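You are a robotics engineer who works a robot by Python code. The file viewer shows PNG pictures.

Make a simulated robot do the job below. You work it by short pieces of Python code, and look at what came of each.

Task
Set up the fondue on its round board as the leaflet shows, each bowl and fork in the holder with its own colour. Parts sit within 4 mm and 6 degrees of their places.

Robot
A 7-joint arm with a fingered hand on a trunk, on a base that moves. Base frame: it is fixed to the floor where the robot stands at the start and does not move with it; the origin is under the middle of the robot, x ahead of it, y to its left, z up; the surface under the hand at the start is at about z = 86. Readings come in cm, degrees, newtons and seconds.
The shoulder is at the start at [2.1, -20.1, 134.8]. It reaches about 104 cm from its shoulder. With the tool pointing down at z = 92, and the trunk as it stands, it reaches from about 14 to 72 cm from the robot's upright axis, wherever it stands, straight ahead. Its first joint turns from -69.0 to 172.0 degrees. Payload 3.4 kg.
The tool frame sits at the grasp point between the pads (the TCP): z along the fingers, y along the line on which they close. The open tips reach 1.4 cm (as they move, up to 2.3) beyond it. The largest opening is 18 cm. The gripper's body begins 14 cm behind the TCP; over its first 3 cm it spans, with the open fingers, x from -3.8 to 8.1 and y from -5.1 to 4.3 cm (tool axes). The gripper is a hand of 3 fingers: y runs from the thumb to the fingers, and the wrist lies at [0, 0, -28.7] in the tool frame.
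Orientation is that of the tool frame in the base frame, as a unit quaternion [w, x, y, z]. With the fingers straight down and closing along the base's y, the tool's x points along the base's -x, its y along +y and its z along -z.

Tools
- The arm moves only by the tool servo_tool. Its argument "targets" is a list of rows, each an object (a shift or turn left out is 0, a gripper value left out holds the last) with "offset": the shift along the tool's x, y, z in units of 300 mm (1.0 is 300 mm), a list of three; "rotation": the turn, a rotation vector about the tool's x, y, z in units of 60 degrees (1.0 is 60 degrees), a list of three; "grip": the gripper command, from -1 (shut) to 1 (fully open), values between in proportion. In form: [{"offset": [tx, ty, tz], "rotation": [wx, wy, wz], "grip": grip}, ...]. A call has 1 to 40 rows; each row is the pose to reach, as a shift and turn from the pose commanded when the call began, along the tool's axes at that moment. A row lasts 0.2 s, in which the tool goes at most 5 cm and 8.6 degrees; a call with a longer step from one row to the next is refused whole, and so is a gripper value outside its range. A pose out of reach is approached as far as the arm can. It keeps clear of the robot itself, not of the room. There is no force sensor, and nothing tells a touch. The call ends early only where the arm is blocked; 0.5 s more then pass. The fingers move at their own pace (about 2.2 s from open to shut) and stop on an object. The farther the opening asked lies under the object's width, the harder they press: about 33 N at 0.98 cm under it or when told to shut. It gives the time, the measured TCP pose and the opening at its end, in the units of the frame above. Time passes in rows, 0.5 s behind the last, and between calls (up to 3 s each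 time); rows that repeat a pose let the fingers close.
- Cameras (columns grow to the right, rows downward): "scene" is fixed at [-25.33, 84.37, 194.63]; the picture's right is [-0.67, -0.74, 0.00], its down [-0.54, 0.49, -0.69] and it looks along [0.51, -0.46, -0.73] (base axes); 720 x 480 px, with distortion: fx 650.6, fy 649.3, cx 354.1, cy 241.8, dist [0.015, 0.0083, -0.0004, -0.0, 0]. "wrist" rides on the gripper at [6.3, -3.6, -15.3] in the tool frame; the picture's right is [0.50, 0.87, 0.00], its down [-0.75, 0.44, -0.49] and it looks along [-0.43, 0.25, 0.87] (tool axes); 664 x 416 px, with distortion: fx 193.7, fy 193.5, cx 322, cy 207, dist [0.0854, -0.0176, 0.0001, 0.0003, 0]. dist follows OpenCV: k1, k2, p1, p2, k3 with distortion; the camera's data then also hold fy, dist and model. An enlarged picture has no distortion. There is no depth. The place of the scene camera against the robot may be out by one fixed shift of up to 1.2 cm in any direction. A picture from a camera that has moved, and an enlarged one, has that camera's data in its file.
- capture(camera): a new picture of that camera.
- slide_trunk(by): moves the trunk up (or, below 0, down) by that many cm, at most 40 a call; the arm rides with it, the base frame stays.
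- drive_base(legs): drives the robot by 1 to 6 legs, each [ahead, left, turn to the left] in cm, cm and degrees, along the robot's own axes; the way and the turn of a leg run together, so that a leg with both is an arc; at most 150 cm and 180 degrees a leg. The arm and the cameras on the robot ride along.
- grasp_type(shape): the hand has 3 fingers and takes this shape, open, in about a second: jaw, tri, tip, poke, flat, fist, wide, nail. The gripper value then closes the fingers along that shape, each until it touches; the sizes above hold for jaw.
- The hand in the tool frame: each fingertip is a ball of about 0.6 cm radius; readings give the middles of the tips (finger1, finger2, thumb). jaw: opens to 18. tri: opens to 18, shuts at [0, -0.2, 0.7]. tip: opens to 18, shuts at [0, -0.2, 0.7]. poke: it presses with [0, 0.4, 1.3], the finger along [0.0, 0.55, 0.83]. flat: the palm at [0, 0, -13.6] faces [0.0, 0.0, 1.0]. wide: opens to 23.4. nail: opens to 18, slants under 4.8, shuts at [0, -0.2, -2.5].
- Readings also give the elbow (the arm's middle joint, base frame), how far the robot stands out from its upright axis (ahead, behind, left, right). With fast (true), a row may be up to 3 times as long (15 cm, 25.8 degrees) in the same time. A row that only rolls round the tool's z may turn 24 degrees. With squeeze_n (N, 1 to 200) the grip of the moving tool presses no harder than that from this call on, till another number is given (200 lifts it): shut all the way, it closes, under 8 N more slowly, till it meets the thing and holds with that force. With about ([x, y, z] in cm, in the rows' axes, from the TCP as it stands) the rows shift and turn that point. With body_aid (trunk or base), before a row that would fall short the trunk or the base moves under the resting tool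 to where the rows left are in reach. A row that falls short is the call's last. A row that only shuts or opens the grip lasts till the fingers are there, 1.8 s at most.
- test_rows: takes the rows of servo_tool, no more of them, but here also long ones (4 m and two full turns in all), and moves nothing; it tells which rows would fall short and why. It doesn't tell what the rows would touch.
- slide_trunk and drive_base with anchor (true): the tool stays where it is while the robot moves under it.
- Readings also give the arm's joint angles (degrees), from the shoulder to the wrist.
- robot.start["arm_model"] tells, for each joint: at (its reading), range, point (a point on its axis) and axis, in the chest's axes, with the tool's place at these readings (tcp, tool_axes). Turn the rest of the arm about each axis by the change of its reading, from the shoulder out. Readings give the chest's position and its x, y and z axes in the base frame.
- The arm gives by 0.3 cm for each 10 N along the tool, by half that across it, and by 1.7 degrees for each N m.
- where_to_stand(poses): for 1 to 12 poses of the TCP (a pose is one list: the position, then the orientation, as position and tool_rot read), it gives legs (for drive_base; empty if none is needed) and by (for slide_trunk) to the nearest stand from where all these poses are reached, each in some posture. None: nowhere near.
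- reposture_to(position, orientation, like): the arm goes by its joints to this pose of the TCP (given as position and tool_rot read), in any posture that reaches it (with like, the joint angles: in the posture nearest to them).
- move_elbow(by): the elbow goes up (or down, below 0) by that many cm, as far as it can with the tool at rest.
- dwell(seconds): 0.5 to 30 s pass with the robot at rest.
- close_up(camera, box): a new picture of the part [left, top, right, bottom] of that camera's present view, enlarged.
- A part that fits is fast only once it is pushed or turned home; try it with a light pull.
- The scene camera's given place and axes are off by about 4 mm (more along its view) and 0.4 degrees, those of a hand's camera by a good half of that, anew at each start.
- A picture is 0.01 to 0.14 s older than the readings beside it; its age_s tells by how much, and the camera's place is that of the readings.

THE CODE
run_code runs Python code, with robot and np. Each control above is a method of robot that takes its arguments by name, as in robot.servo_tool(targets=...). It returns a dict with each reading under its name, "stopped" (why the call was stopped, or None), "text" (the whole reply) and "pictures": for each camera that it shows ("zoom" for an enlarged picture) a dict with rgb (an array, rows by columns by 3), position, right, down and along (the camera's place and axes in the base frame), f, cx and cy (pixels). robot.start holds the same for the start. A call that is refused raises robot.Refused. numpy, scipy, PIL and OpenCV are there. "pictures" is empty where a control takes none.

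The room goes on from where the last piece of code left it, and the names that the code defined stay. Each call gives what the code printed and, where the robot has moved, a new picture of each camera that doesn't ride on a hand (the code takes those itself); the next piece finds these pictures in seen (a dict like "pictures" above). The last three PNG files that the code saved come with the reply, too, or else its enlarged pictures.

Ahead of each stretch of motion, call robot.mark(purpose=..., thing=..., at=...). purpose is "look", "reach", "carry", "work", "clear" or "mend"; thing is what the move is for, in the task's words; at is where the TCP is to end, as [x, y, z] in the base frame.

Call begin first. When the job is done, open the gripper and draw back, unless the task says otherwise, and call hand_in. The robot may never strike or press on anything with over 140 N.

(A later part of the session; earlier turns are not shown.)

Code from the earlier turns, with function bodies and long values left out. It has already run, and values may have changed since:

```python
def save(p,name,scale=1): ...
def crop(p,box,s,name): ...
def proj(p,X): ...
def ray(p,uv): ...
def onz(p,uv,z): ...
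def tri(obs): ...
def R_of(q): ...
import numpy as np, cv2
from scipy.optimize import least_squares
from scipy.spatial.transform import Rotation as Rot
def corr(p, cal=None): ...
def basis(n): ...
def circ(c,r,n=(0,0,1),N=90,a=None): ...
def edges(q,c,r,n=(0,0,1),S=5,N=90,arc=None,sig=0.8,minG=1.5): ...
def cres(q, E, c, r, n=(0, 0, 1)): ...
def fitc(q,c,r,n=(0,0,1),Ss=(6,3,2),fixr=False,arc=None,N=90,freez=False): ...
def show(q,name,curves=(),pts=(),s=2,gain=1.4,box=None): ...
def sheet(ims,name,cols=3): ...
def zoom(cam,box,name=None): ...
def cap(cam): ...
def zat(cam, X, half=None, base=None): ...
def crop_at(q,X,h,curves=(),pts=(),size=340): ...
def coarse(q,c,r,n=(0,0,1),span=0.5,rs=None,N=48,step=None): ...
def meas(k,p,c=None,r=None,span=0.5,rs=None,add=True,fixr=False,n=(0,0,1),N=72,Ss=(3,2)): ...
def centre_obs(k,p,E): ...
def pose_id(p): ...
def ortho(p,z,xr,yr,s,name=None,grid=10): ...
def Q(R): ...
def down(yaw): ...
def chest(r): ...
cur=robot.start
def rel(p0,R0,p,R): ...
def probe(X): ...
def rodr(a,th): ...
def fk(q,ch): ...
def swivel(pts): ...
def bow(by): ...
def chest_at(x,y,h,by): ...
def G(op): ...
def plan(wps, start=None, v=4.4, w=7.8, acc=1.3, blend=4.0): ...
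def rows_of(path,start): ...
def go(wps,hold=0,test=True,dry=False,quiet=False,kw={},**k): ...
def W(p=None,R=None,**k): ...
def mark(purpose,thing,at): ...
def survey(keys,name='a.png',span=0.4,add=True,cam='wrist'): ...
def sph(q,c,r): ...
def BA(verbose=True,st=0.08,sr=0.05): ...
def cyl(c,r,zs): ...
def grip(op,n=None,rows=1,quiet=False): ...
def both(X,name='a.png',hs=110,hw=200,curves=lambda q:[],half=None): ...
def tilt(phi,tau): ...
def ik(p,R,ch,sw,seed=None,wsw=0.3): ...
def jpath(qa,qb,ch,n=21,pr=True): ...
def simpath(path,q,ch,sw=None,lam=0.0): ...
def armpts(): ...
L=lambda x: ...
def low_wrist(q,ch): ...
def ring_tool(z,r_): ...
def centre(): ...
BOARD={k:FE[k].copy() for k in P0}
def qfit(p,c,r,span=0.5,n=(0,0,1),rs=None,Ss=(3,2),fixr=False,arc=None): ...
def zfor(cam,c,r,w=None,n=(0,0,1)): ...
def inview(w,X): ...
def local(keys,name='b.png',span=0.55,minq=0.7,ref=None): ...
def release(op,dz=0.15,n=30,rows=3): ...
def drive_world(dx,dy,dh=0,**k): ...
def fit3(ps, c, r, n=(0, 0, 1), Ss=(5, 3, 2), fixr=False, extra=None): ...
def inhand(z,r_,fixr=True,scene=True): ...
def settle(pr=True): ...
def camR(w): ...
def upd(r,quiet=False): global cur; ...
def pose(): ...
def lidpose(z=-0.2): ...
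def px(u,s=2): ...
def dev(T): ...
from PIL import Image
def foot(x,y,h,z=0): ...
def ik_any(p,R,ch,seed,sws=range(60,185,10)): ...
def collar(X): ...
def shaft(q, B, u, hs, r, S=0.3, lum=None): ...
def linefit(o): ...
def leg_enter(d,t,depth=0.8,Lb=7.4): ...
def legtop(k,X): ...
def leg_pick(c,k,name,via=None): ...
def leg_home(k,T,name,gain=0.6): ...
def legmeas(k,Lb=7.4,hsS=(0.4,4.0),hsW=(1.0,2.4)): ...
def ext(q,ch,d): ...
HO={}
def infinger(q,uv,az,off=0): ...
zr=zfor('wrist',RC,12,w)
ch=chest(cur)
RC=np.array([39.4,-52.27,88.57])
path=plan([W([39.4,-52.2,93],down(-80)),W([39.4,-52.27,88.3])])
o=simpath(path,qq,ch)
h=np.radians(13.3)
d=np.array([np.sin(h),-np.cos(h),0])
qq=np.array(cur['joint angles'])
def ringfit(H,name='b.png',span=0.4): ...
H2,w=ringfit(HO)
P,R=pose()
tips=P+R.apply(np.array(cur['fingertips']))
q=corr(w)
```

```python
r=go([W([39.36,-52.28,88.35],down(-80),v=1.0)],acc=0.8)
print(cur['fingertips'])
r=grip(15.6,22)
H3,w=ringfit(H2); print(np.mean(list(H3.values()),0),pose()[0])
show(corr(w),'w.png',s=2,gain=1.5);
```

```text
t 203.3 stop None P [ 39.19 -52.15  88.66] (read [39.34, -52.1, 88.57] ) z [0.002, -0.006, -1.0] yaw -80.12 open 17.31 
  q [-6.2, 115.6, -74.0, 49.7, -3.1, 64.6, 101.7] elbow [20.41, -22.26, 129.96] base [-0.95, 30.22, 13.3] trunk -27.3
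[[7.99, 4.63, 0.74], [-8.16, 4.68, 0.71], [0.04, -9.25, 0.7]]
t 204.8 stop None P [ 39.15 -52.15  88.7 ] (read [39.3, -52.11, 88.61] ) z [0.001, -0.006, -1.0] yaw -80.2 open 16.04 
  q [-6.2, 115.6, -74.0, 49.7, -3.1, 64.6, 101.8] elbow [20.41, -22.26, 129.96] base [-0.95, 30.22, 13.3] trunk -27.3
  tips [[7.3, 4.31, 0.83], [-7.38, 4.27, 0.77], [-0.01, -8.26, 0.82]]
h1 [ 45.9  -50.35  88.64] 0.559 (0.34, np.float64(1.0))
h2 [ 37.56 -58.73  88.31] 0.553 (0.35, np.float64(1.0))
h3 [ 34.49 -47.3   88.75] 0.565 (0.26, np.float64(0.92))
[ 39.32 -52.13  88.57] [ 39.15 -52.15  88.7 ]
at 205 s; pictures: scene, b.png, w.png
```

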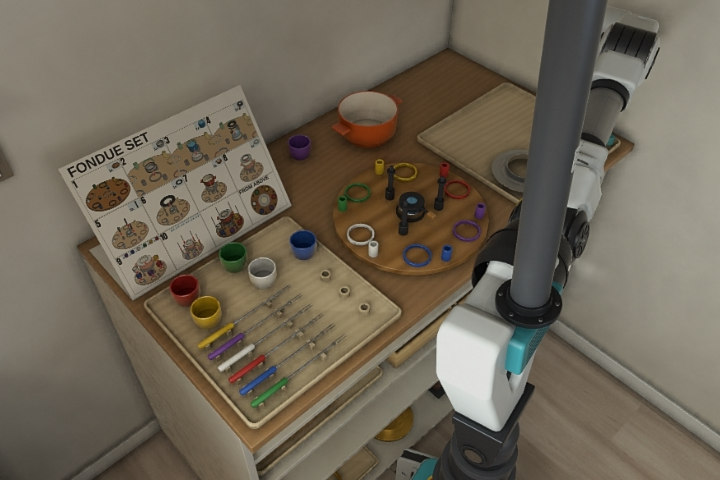

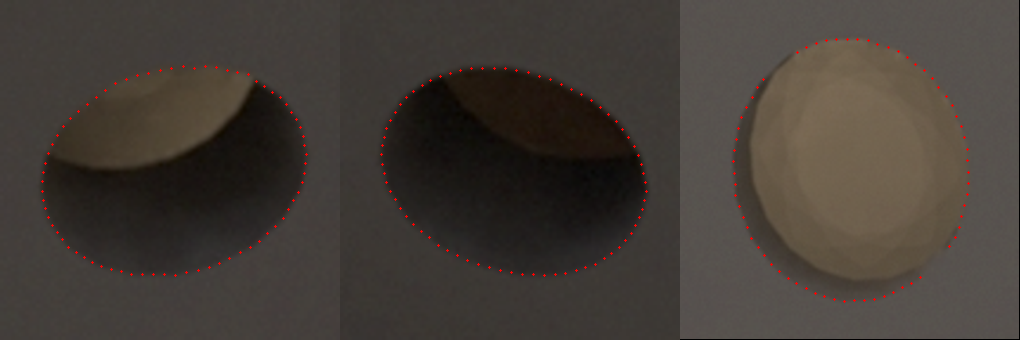

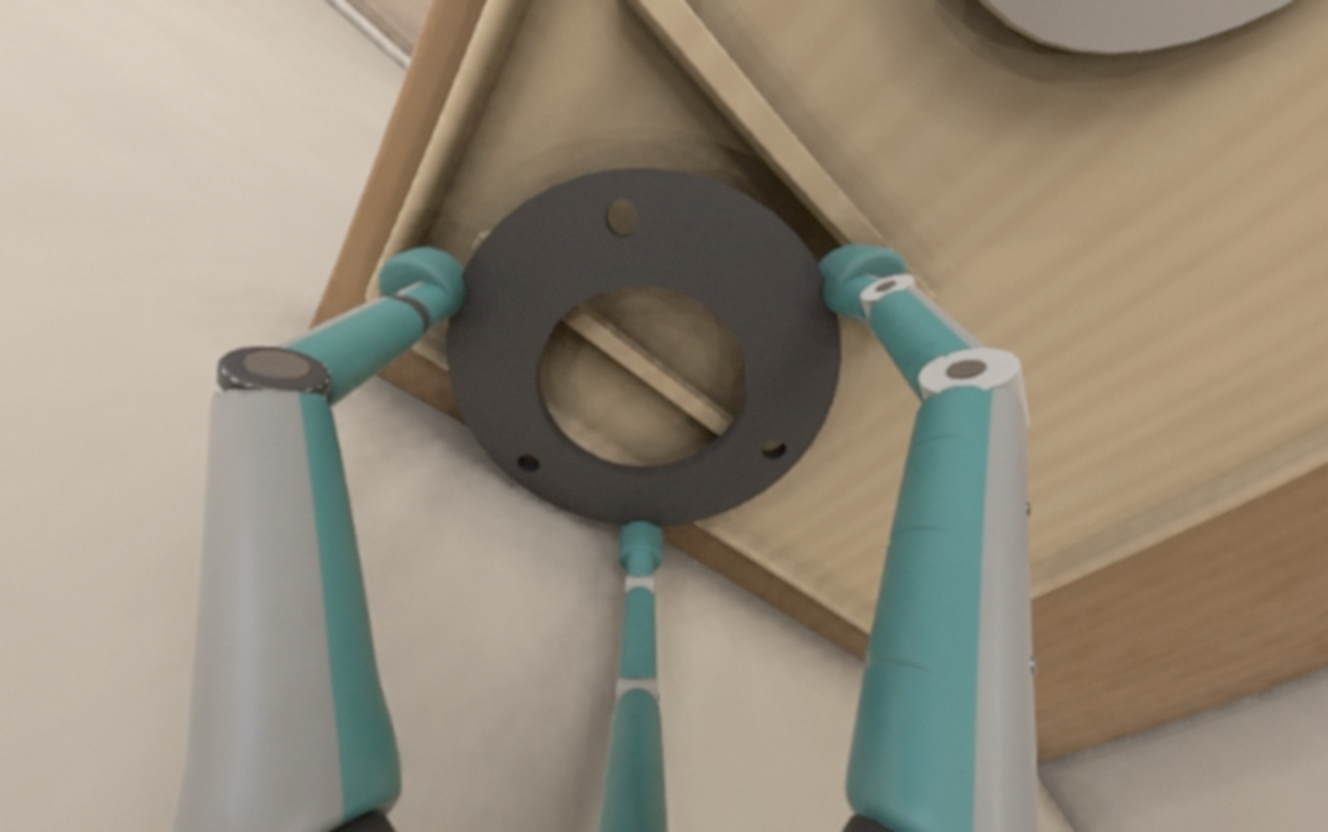

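```python
def holes_in_hand(Ht,name='b.png',span=0.4):
    # Ht: the three holes in the tool frame (guess). Rays in the tool frame + known triangle -> 3D
    P,R=pose(); w=cap('wrist'); ims=[]; D=[]; 
    for k in Ht:
        X=P+R.apply(Ht[k]); p=zfor('wrist',X,0.55,w); c,r_,e,im,_=qfit(p,X,0.55,span); ims.append(im); o=corr(p)['position']; D.append((c-o)); print('  ',k,round(r_,3),e)
    D=np.array(D); side=6.83*np.sqrt(3)
    f=lambda s:[np.linalg.norm(D[i]*s[i]-D[(i+1)%3]*s[(i+1)%3])-side for i in range(3)]
    s=least_squares(f,[1,1,1]).x; Xs=o+D*s[:,None]; sheet(ims,name,3)
    out={k:R.inv().apply(X-P) for k,X in zip(Ht,Xs)}; print(out); return out
P,R=pose(); Ht={k:R.inv().apply(H3[k]-P) for k in H3}; Ht0=holes_in_hand(Ht)
mark('carry','stand ring',[46.46,2.56,96.7])
r=go([W(P+[0,0.1,1.0],v=0.5,b=0.4),W(P+[0,0.9,2.8],v=0.9)],acc=0.5)
print(cur['fingertips']); Ht1=holes_in_hand(Ht0)
```

```text
h1 0.559 (0.33, np.float64(1.0))
   h2 0.553 (0.34, np.float64(1.0))
   h3 0.564 (0.3, np.float64(0.93))
{'h1': array([0.62, 6.98, 0.07]), 'h2': array([-6.2 , -2.69,  0.42]), 'h3': array([ 5.57, -3.77, -0.08])}
t 206.5 stop None P [ 39.41 -51.35  91.21] (read [39.45, -51.19, 91.36] ) z [0.0, -0.007, -1.0] yaw -80.02 open 15.99 
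  q [-4.5, 119.3, -75.0, 52.9, -3.5, 65.1, 102.3] elbow [20.27, -21.2, 132.33] base [-0.95, 30.22, 13.3] trunk -27.3
[[7.38, 4.24, 0.82], [-7.34, 4.22, 0.81], [-0.01, -8.26, 0.82]]
   h1 0.558 (0.36, np.float64(1.0))
   h2 0.552 (0.21, np.float64(1.0))
   h3 0.537 (0.25, np.float64(0.62))
{'h1': array([0.73, 6.96, 0.13]), 'h2': array([-6.16, -2.63,  0.49]), 'h3': array([ 5.61, -3.79,  0.86])}
at 206 s; pictures: scene, b.png
```

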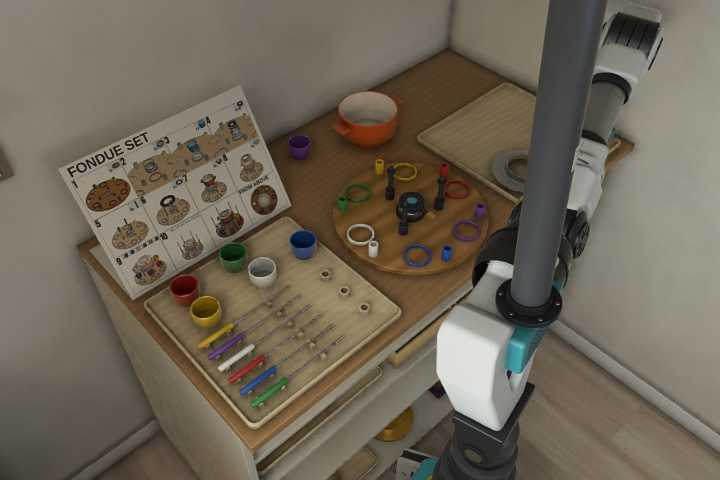

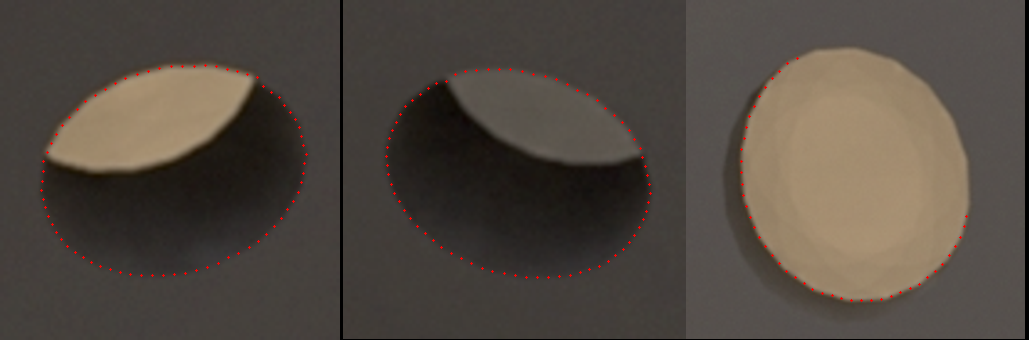

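```python
def kabsch(A,B):
    A=np.array(A);B=np.array(B); R_,_=Rot.align_vectors(B-B.mean(0),A-A.mean(0)); return B.mean(0)-R_.apply(A.mean(0)),R_
Hh=np.array([Ht0[k] for k in ('h1','h2','h3')])+[0.05,0.02,0.06]
PEG=np.array([np.r_[BOARD[k][:2],0] for k in ('s2','s0','s1')])
Pt,Rt=kabsch(Hh,PEG+[0,0,97.25+0.8+0.9]); print(Pt,Rt.as_matrix()[:,2],np.degrees(np.arctan2(-Rt.as_matrix()[1,0],-Rt.as_matrix()[0,0])))
P,R=pose()
wps=[W([39.8,-47,97.5],down(-76),v=2.5,b=4),W([45,-12,101.5],down(8),v=3.2,b=6),W(Pt+[0,0,1.8],Rt,v=2.5,b=1.2),W(Pt,v=1.0)]
qq=np.array(cur['joint angles']); o=simpath(plan(wps,w=6,acc=0.8),qq,chest(cur)); print(len(o),o[-1][0],o[-1][2],max(x[3] for x in o))
r=go(wps,w=6,acc=0.8)
print(cur['fingertips'])
w=cap('wrist'); show(corr(w),'w.png',s=2,gain=1.5); zz=zat('scene',[46.4,2.5,96]); save(zz,'a.png')
```

```text
[46.58  2.4  99.15] [ 0.04  0.01 -1.  ] 25.678230437065697
33 [  3.3  146.65 -22.55 119.25 -38.93  48.96  77.01] 145.84150458447326 0.3203448154984282
t 214.2 stop None P [46.45  2.62 99.54] (read [46.48, 2.52, 99.44] ) z [0.045, 0.022, -0.999] yaw 25.75 open 16.03 
  q [8.2, 133.6, -14.5, 118.0, -53.0, 60.7, 90.0] elbow [17.26, -15.06, 142.68] base [-0.95, 30.22, 13.3] trunk -27.3
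[[7.23, 4.29, 0.91], [-7.34, 4.22, 0.81], [0.05, -8.19, 0.76]]
at 214 s; pictures: scene, w.png, a.png
```

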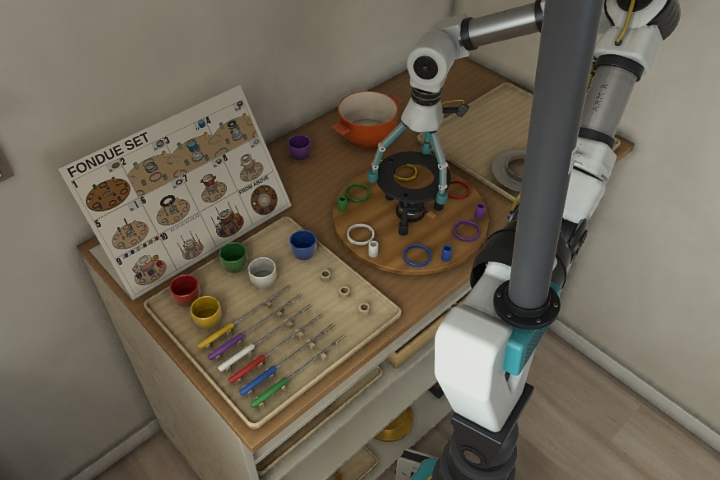

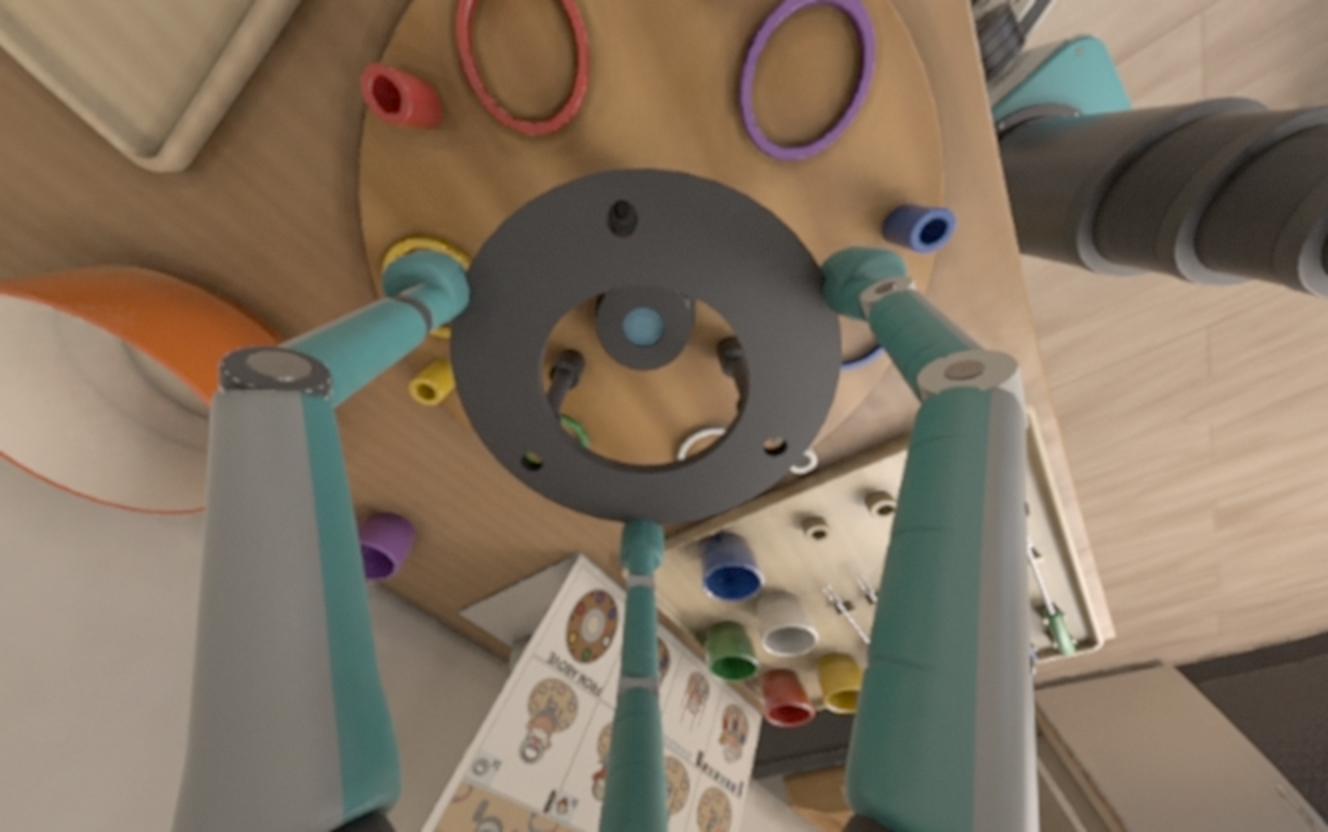

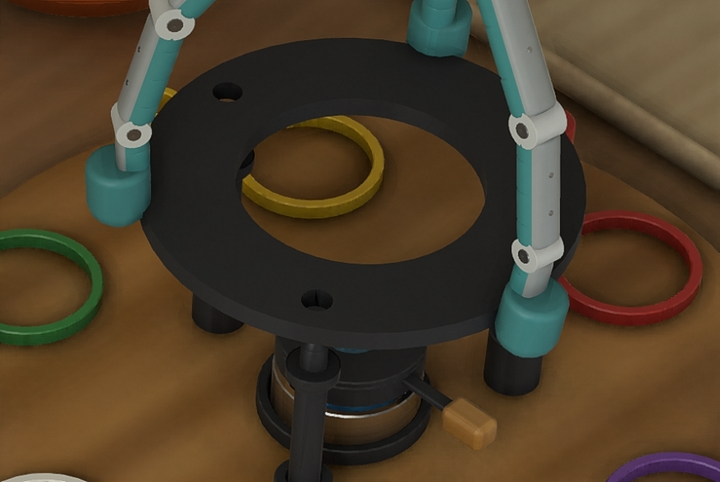

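```python
Ht2=holes_in_hand({k:Ht0[k]+[0,0,0.05] for k in Ht0},span=0.3)
o=local(['hr','hb','hy','rr','rp'],name=None)
P,R=pose(); Hw={k:P+R.apply(Ht2[k]) for k in Ht2}
for k,s in zip(('h1','h2','h3'),('s2','s0','s1')): print(k,Hw[k]-o,Hw[k][:2]-o[:2]-BOARD[s][:2])
ims=[]
X=Hw['h3']; q=corr(zat('wrist',X)); ims.append(crop_at(q,X,80,[circ(X,0.555),circ(np.r_[BOARD['s1'][:2],97.25]+o,0.29)],size=600))
X=Hw['h1']-o; q=corr(zat('scene',X)); ims.append(crop_at(q,X-[0,0,2],110,[circ(X,0.555),circ(np.r_[BOARD['s2'][:2],95.92],0.98)],size=600))
sheet(ims,'a.png',2)
```

```text
h1 0.559 (0.28, np.float64(1.0))
   h2 0.559 (0.32, np.float64(0.92))
   h3 0.561 (0.33, np.float64(0.81))
{'h1': array([0.72, 7.03, 0.2 ]), 'h2': array([-6.19, -2.57,  0.59]), 'h3': array([ 5.56, -3.76,  0.  ])}
   hr [-0.03 -0.01  0.  ] 0.645 0.13 1.0 True
   hb [-0.14  0.06  0.  ] 0.69 0.38 0.72 True
   hy [0.03 0.05 0.  ] 0.642 0.19 0.97 True
   rr [-0.06 -0.01  0.  ] 2.648 0.31 0.71 True
   rp [-0.14  0.    0.  ] 2.683 0.38 0.72 True
local offset [-0.08  0.02  0.12] rms 0.011 ['hr', 'hb', 'hy', 'rr', 'rp']
h1 [42.84  8.62 99.19] [-0.12  0.21]
h2 [53.24  2.98 99.14] [-0.01  0.33]
h3 [43.16 -3.21 99.14] [-0.    0.18]
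at 214 s; pictures: b.png, a.png
```

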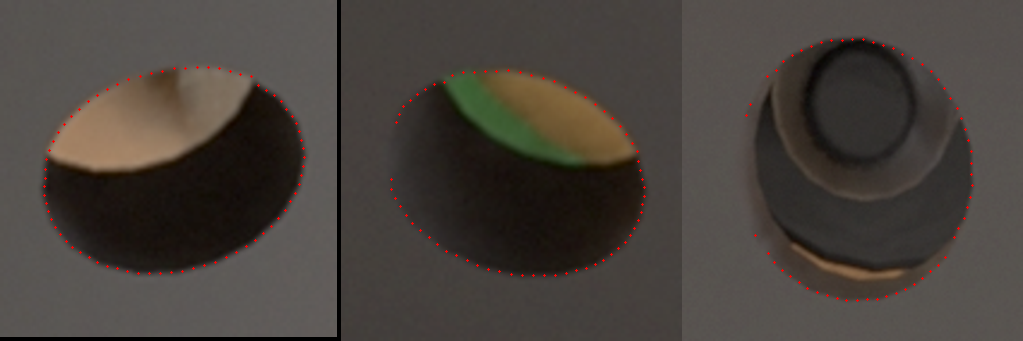

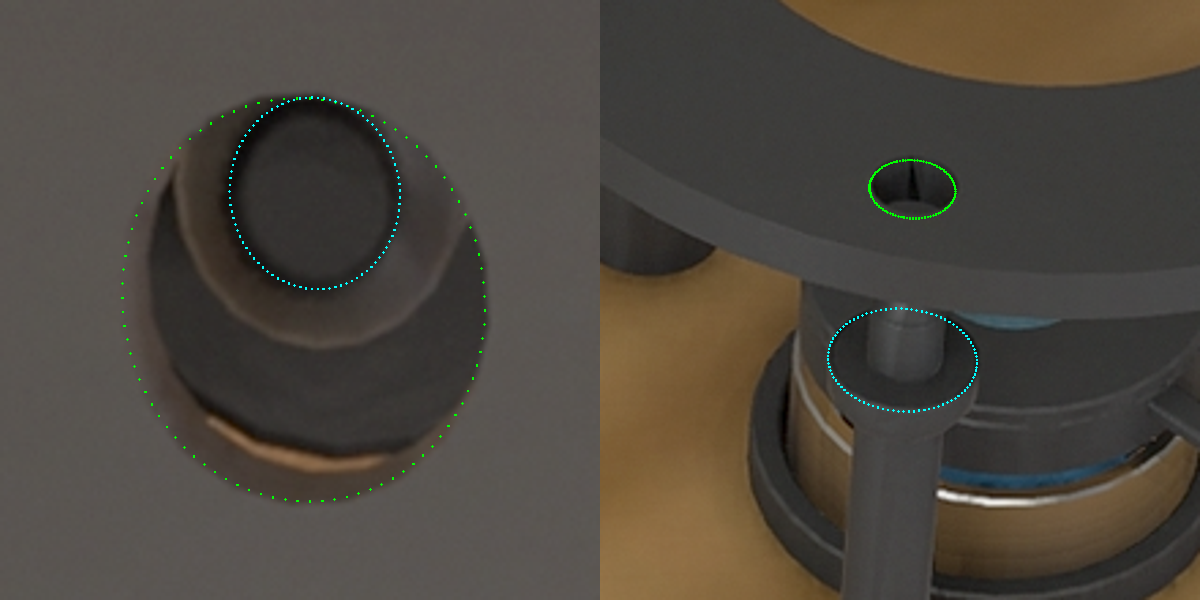

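```python
PEG=np.array([np.r_[BOARD[k][:2],0] for k in ('s2','s0','s1')])+[[0,-0.05,0],[-0.03,-0.04,0],[0,0,0]]
Hh=np.array([Ht2[k] for k in ('h1','h2','h3')])
Pt,Rt=kabsch(Hh,PEG+o+[0,0,97.25+0.8+0.25])
r=go([W(Pt,Rt,v=0.5)],acc=0.5)
def ringcheck():
    global Ht2,o,Hw
    Ht2=holes_in_hand(Ht2,span=0.15); o=local(['hr','hb','hy','rr','rp'],name=None)
    P,R=pose(); Hw={k:P+R.apply(Ht2[k]) for k in Ht2}
    for i,k in enumerate(('h1','h2','h3')): print(k,Hw[k]-o,Hw[k][:2]-o[:2]-PEG[i][:2])
    ims=[]
    X=Hw['h3']; q=corr(zat('wrist',X)); ims.append(crop_at(q,X,80,[circ(X,0.555),circ(np.r_[BOARD['s1'][:2],97.25]+o,0.29)],size=600))
    X=Hw['h1']-o; q=corr(zat('scene',X)); ims.append(crop_at(q,X-[0,0,2],110,[circ(X,0.555),circ(np.r_[BOARD['s2'][:2],95.92],0.98)],size=600))
    sheet(ims,'a.png',2)
ringcheck()
```

```text
t 215.2 stop None P [46.55  2.2  98.59] (read [46.27, 2.19, 98.65] ) z [0.043, 0.013, -0.999] yaw 24.88 open 16.03 
  q [7.4, 133.6, -15.1, 118.2, -53.8, 59.7, 91.0] elbow [17.21, -14.88, 142.78] base [-0.95, 30.22, 13.3] trunk -27.3
   h1 0.559 (0.21, np.float64(0.99))
   h2 0.56 (0.37, np.float64(0.94))
   h3 0.562 (0.27, np.float64(0.81))
{'h1': array([0.75, 7.02, 0.2 ]), 'h2': array([-6.19, -2.55,  0.58]), 'h3': array([ 5.56, -3.79, -0.01])}
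   hr [ 0.05 -0.02  0.  ] 0.643 0.11 1.0 True
   hb [ 0.04 -0.    0.  ] 0.689 0.38 0.74 True
   hy [ 0.08 -0.02  0.  ] 0.64 0.22 1.0 True
   rr [ 0.04 -0.01  0.  ] 2.638 0.26 0.74 True
   rp [ 0.02 -0.03  0.  ] 2.675 0.44 0.75 True
local offset [ 0.04 -0.02  0.03] rms 0.007 ['hr', 'hb', 'hy', 'rr', 'rp']
h1 [42.88  8.27 98.29] [-0.08 -0.09]
h2 [53.21  2.51 98.28] [-0.01 -0.11]
h3 [43.06 -3.55 98.35] [-0.11 -0.17]
at 215 s; pictures: scene, b.png, a.png
```

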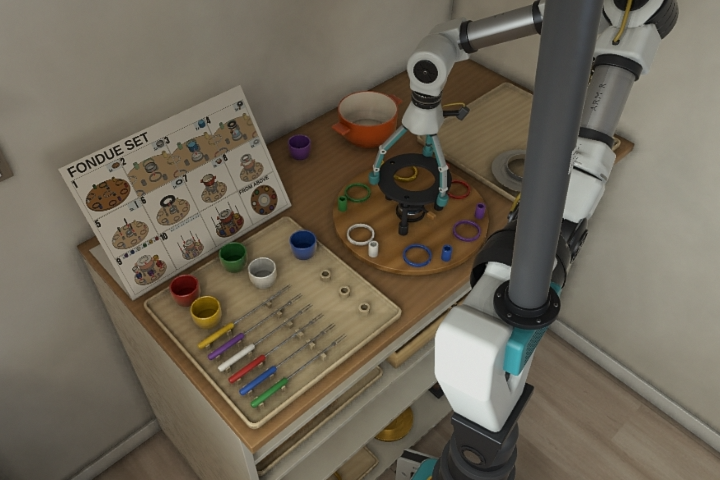

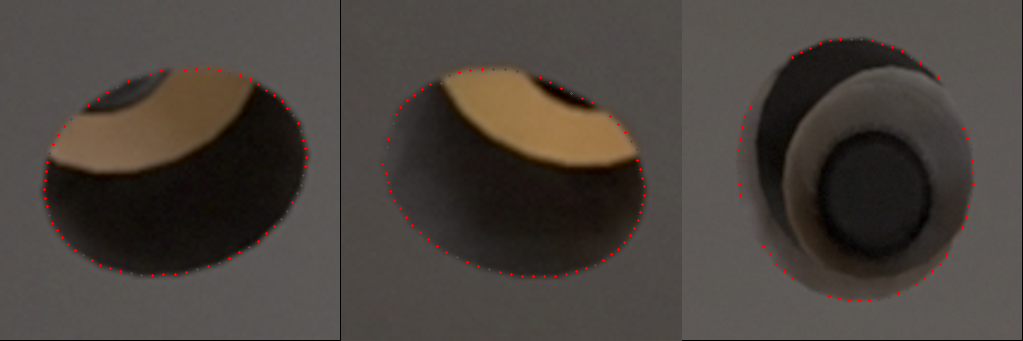

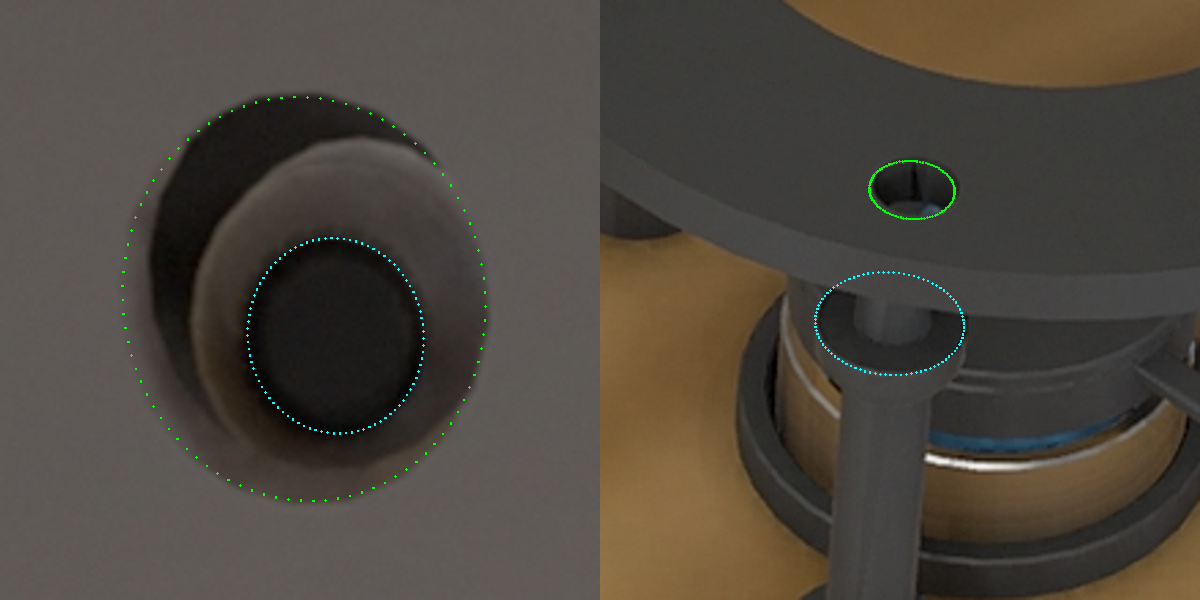

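```python
P,R=pose()
r=go([W(P+[0.06,0.11,-0.2],v=0.3,b=0.05),W(P+[0.06,0.11,-1.6],v=0.5)],acc=0.4)
print(cur['fingertips']); ringcheck()
```

```text
t 216.7 stop None P [46.65  2.39 97.04] (read [46.5, 2.36, 96.87] ) z [0.042, 0.014, -0.999] yaw 24.91 open 16.03 
  q [5.4, 133.2, -15.1, 118.8, -55.1, 57.5, 92.1] elbow [18.22, -15.12, 142.27] base [-0.95, 30.22, 13.3] trunk -27.3
[[7.3, 4.34, 0.8], [-7.34, 4.22, 0.81], [0.05, -8.19, 0.76]]
   h1 0.561 (0.4, np.float64(0.93))
   h2 0.562 (0.3, np.float64(0.71))
   h3 0.561 (0.28, np.float64(0.89))
{'h1': array([0.75, 7.01, 0.2 ]), 'h2': array([-6.19, -2.56,  0.58]), 'h3': array([ 5.56, -3.79,  0.04])}
   hr [ 0.08 -0.03  0.  ] 0.643 0.1 1.0 True
   hb [ 0.03 -0.03  0.  ] 0.691 0.42 0.75 True
   hy [ 0.09 -0.    0.  ] 0.639 0.22 1.0 True
   rr [ 0.07 -0.03  0.  ] 2.64 0.28 0.65 False
   rp [ 0.03 -0.05  0.  ] 2.675 0.34 0.67 False
local offset [ 0.05 -0.02  0.03] rms 0.012 ['hr', 'hb', 'hy']
h1 [42.97  8.46 96.74] [0.01 0.1 ]
h2 [53.31  2.71 96.71] [0.08 0.09]
h3 [43.16 -3.37 96.74] [-0.01  0.02]
at 217 s; pictures: scene, b.png, a.png
```

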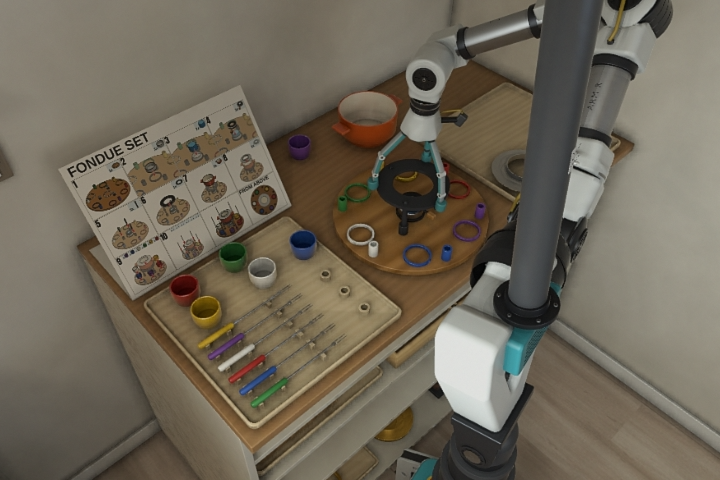

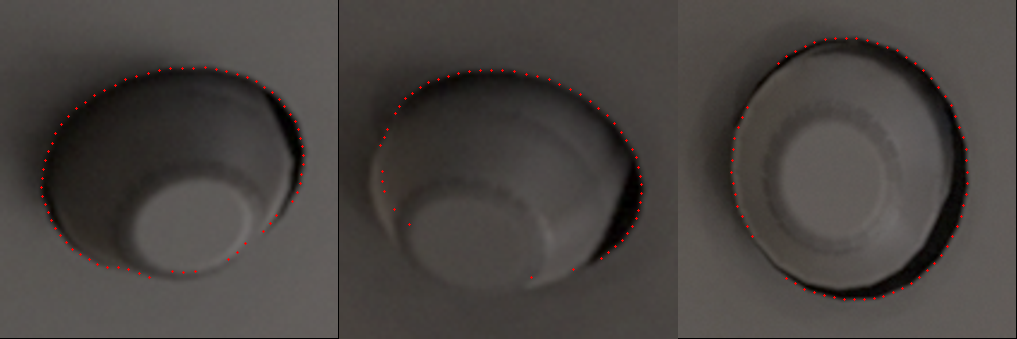

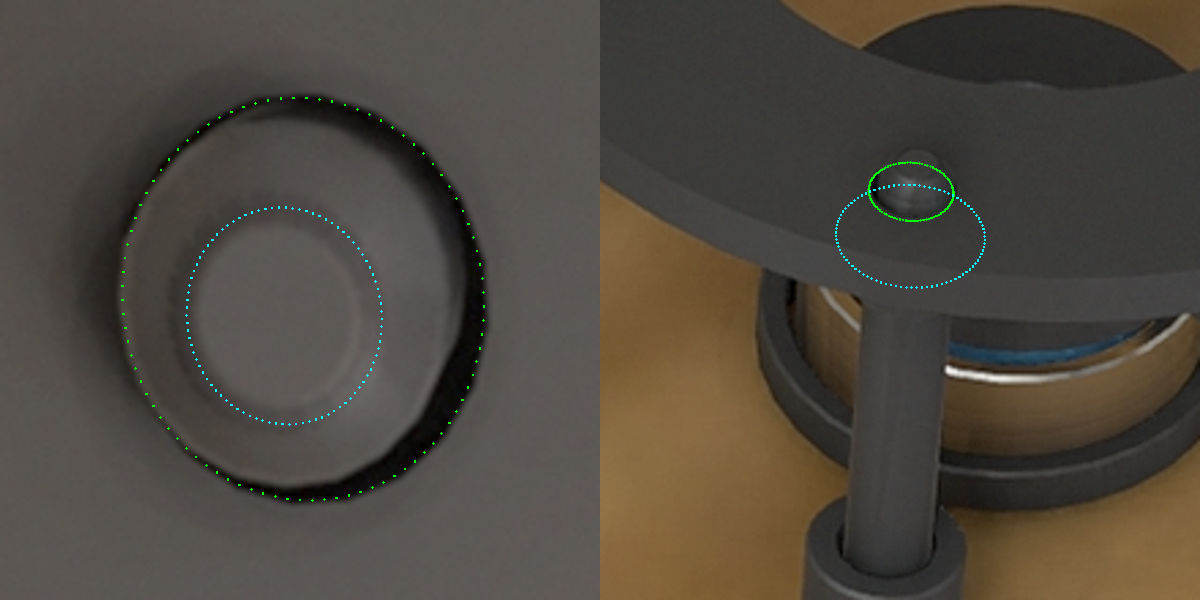

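```python
za=zoom('scene',[175,140,295,220]); zb_=zoom('scene',[160,175,300,268]); zp=zoom('scene',[310,80,430,160])
def big(p,s=1.9,g=1.5):
    a=np.clip(255*(p['rgb']/255.)**(1/g),0,255).astype(np.uint8); im=Image.fromarray(a); return im.resize((int(im.width*s),int(im.height*s)),Image.LANCZOS)
big(za).save('a.png'); big(zb_).save('b.png'); big(zp).save('c.png')
```

```text
at 217 s; pictures: a.png, b.png, c.png
```

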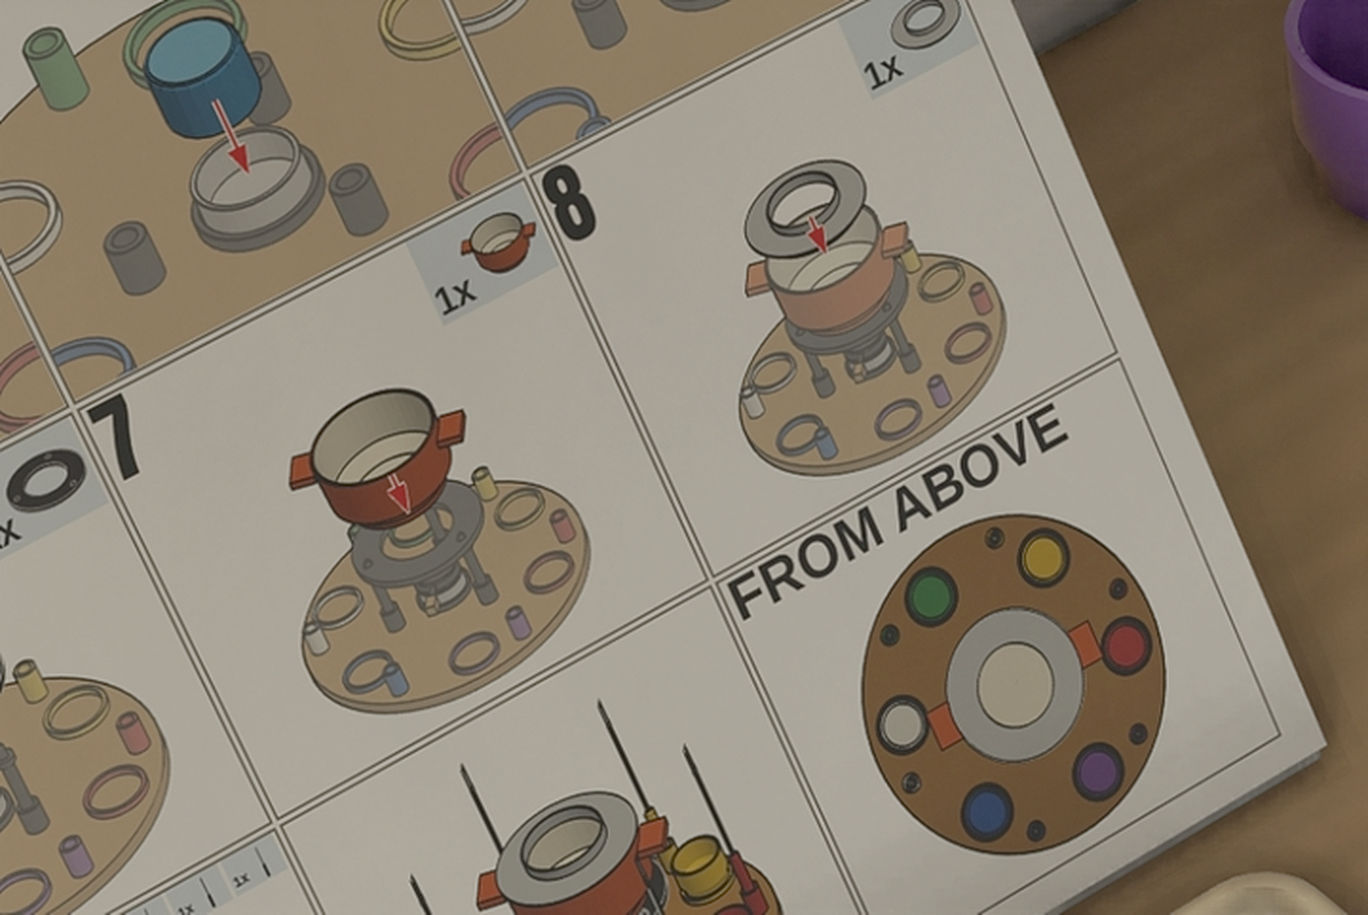

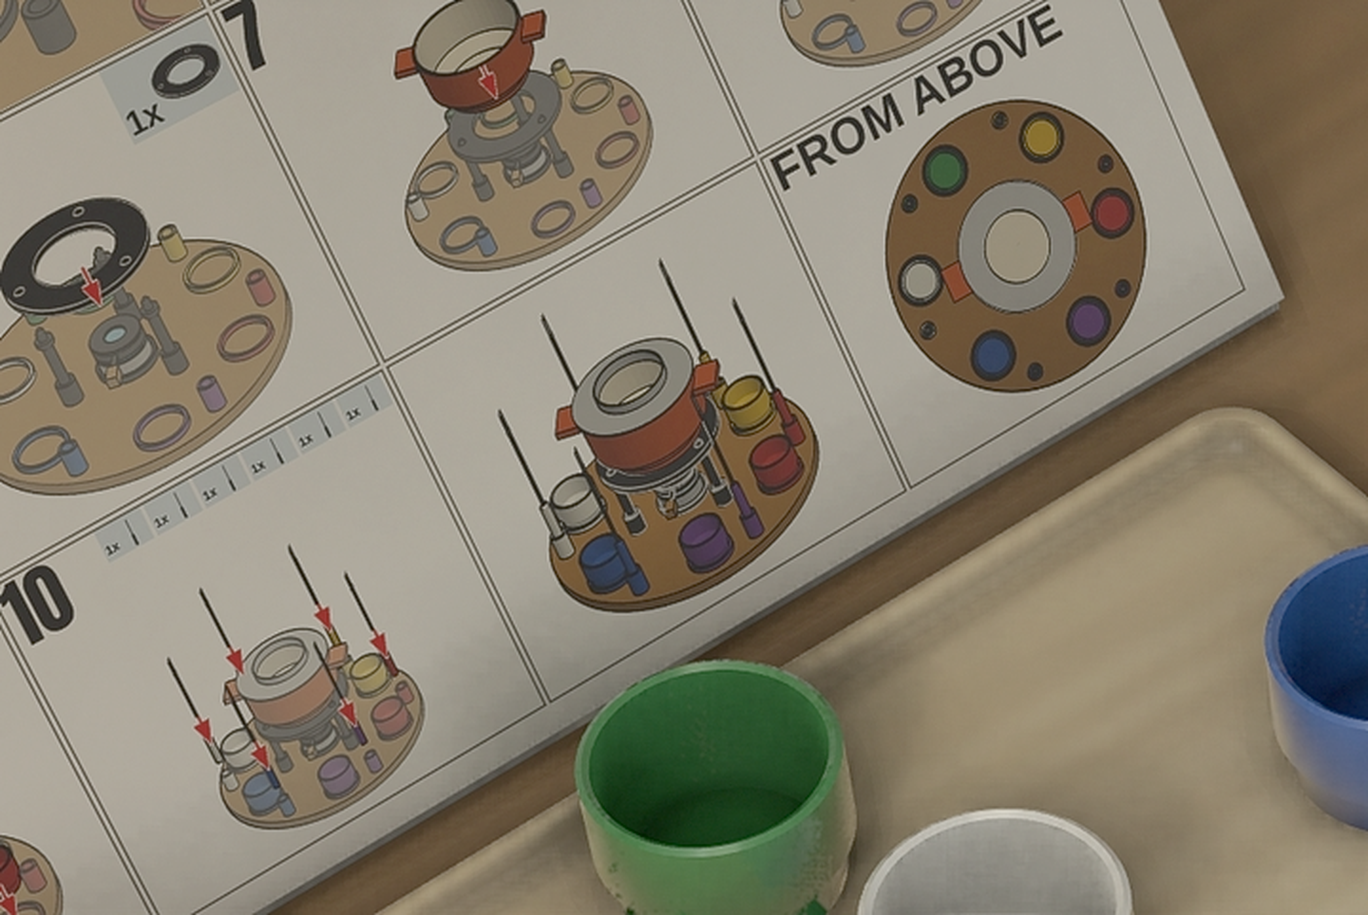

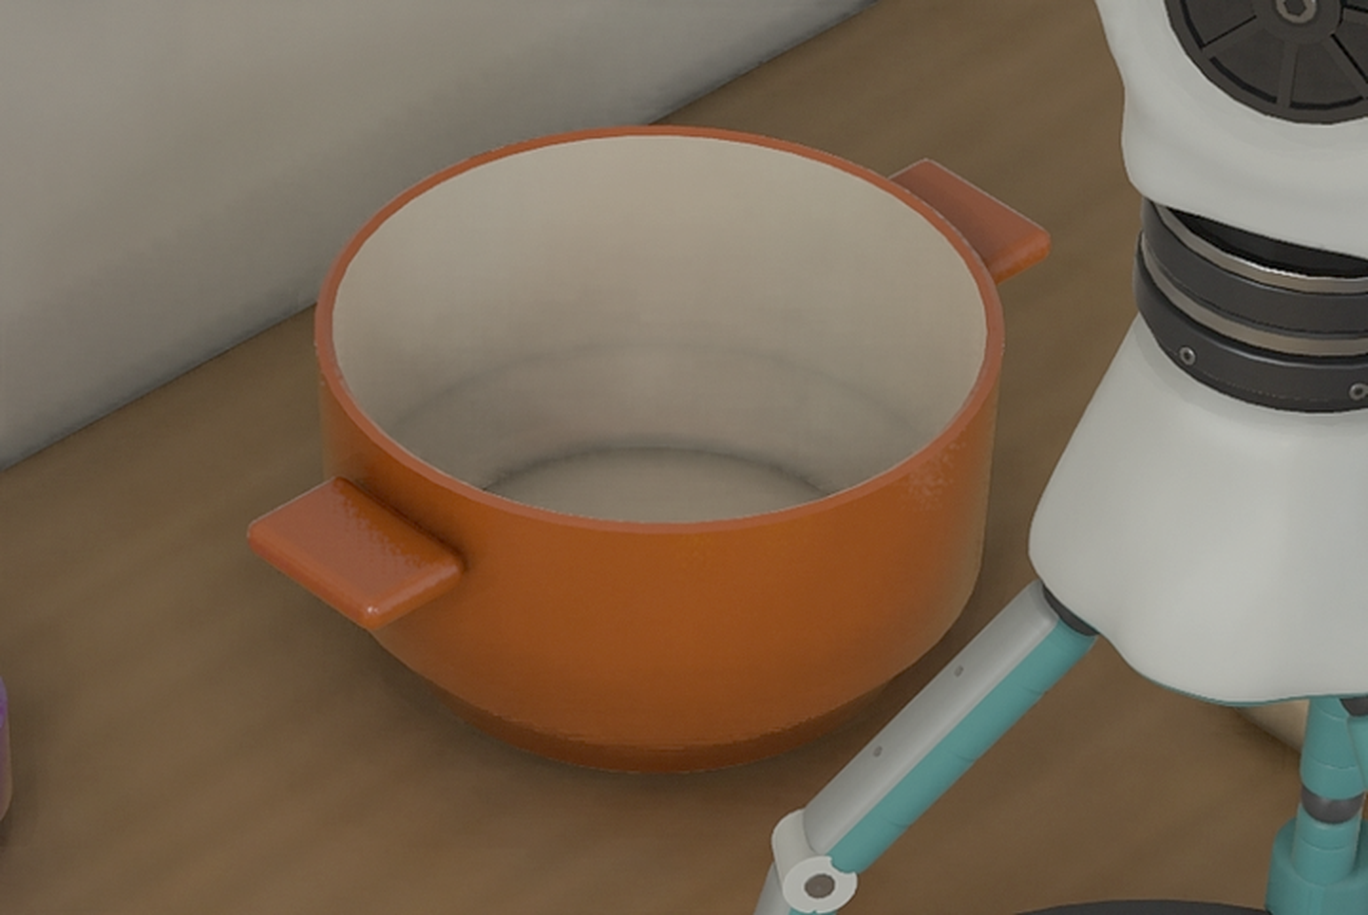

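```python
q=corr(zp); C=[np.array(u)/1.9 for u in ((249,533),(371,612),(927,160),(1049,235))]
for z in (92.8,93.1,93.4):
    X=np.array([onz(q,u,z)[0] for u in C]); d=(X[0]+X[1]-X[2]-X[3])/2; print(z,X.mean(0),np.linalg.norm(d)/2,np.degrees(np.arctan2(d[1],d[0])),np.linalg.norm(X[0]-X[1]))
P,R=pose(); mark('clear','stand ring',[P[0],P[1],101])
r=release(17.9,dz=0.1)
P,R=pose(); PC=np.array([76.34,-11.39,94.18])
mark('reach','pot',[76.34,-11.39,93.1])
wps=[W([P[0],P[1],101],down(26),v=2.5,b=2),W([70,-9,101.5],down(30),g=17.2,b=5),W([76.2,-11.35,97.3],down(30),v=3)]
r=go(wps+[W([76.34,-11.39,93.1])],dry=True)
r=go(wps)
```

```text
92.8 [ 76.16 -11.27  92.8 ] 10.585578400973075 90.76543500655202 3.9473986978842195
93.1 [ 75.85 -10.98  93.1 ] 10.553891351916727 90.76543500655197 3.9355824879949823
93.4 [ 75.55 -10.69  93.4 ] 10.522204302860384 90.76543500655198 3.9237662781057456
t 218.4 stop None P [46.57  2.41 97.11] (read [46.57, 2.39, 97.17] ) z [0.043, 0.014, -0.999] yaw 24.85 open 17.83 
  q [5.3, 133.1, -15.0, 118.5, -55.0, 57.7, 91.9] elbow [18.56, -15.08, 142.58] base [-0.96, 30.22, 13.3] trunk -27.3
14 rows; TEST: every row is in reach
fingertips at the last pose, as now bent (base frame): [[66.8, -11.4, 92.5], [81.2, -3.1, 92.5], [81.2, -19.7, 92.6]]
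t 221.5 stop None P [ 76.38 -11.24  97.27] (read [76.48, -11.31, 97.29] ) z [0.001, -0.003, -1.0] yaw 30.15 open 17.42 
  q [-52.5, 138.6, 8.0, 36.2, -28.4, 81.0, 44.9] elbow [40.05, -6.41, 129.36] base [-0.95, 30.22, 13.3] trunk -27.3
at 222 s; pictures: scene
```

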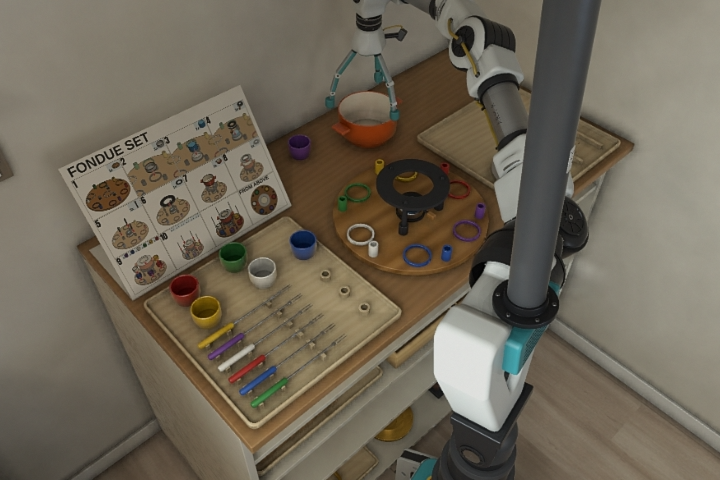

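```python
w=cap('wrist'); zq=zfor('wrist',PC,7.7,w)
c,r_,e,im,_=qfit(zq,PC,7.45,0.3); print(c,r_,e)
c2,r2,e2,im2,_=qfit(zat('scene',PC),PC,7.45,0.3); print(c2,r2,e2); print(pose()[0])
show(corr(w),'w.png',curves=[circ(c,7.45),circ(c,7.85)],s=2,gain=1.3)
X=np.array([46.46,2.56,96.72]); q=corr(zat('scene',X-[0,0,3])); show(q,'a.png',curves=[circ(X,8.2),circ(X,4.42)],s=1.8,gain=2.0);
```

```text
[ 76.12 -11.36  94.18] 7.474791898899361 (0.42, np.float64(0.68))
[ 76.3  -11.41  94.18] 7.432100595082648 (0.32, np.float64(0.71))
[ 76.38 -11.24  97.27]
at 222 s; pictures: w.png, a.png
```

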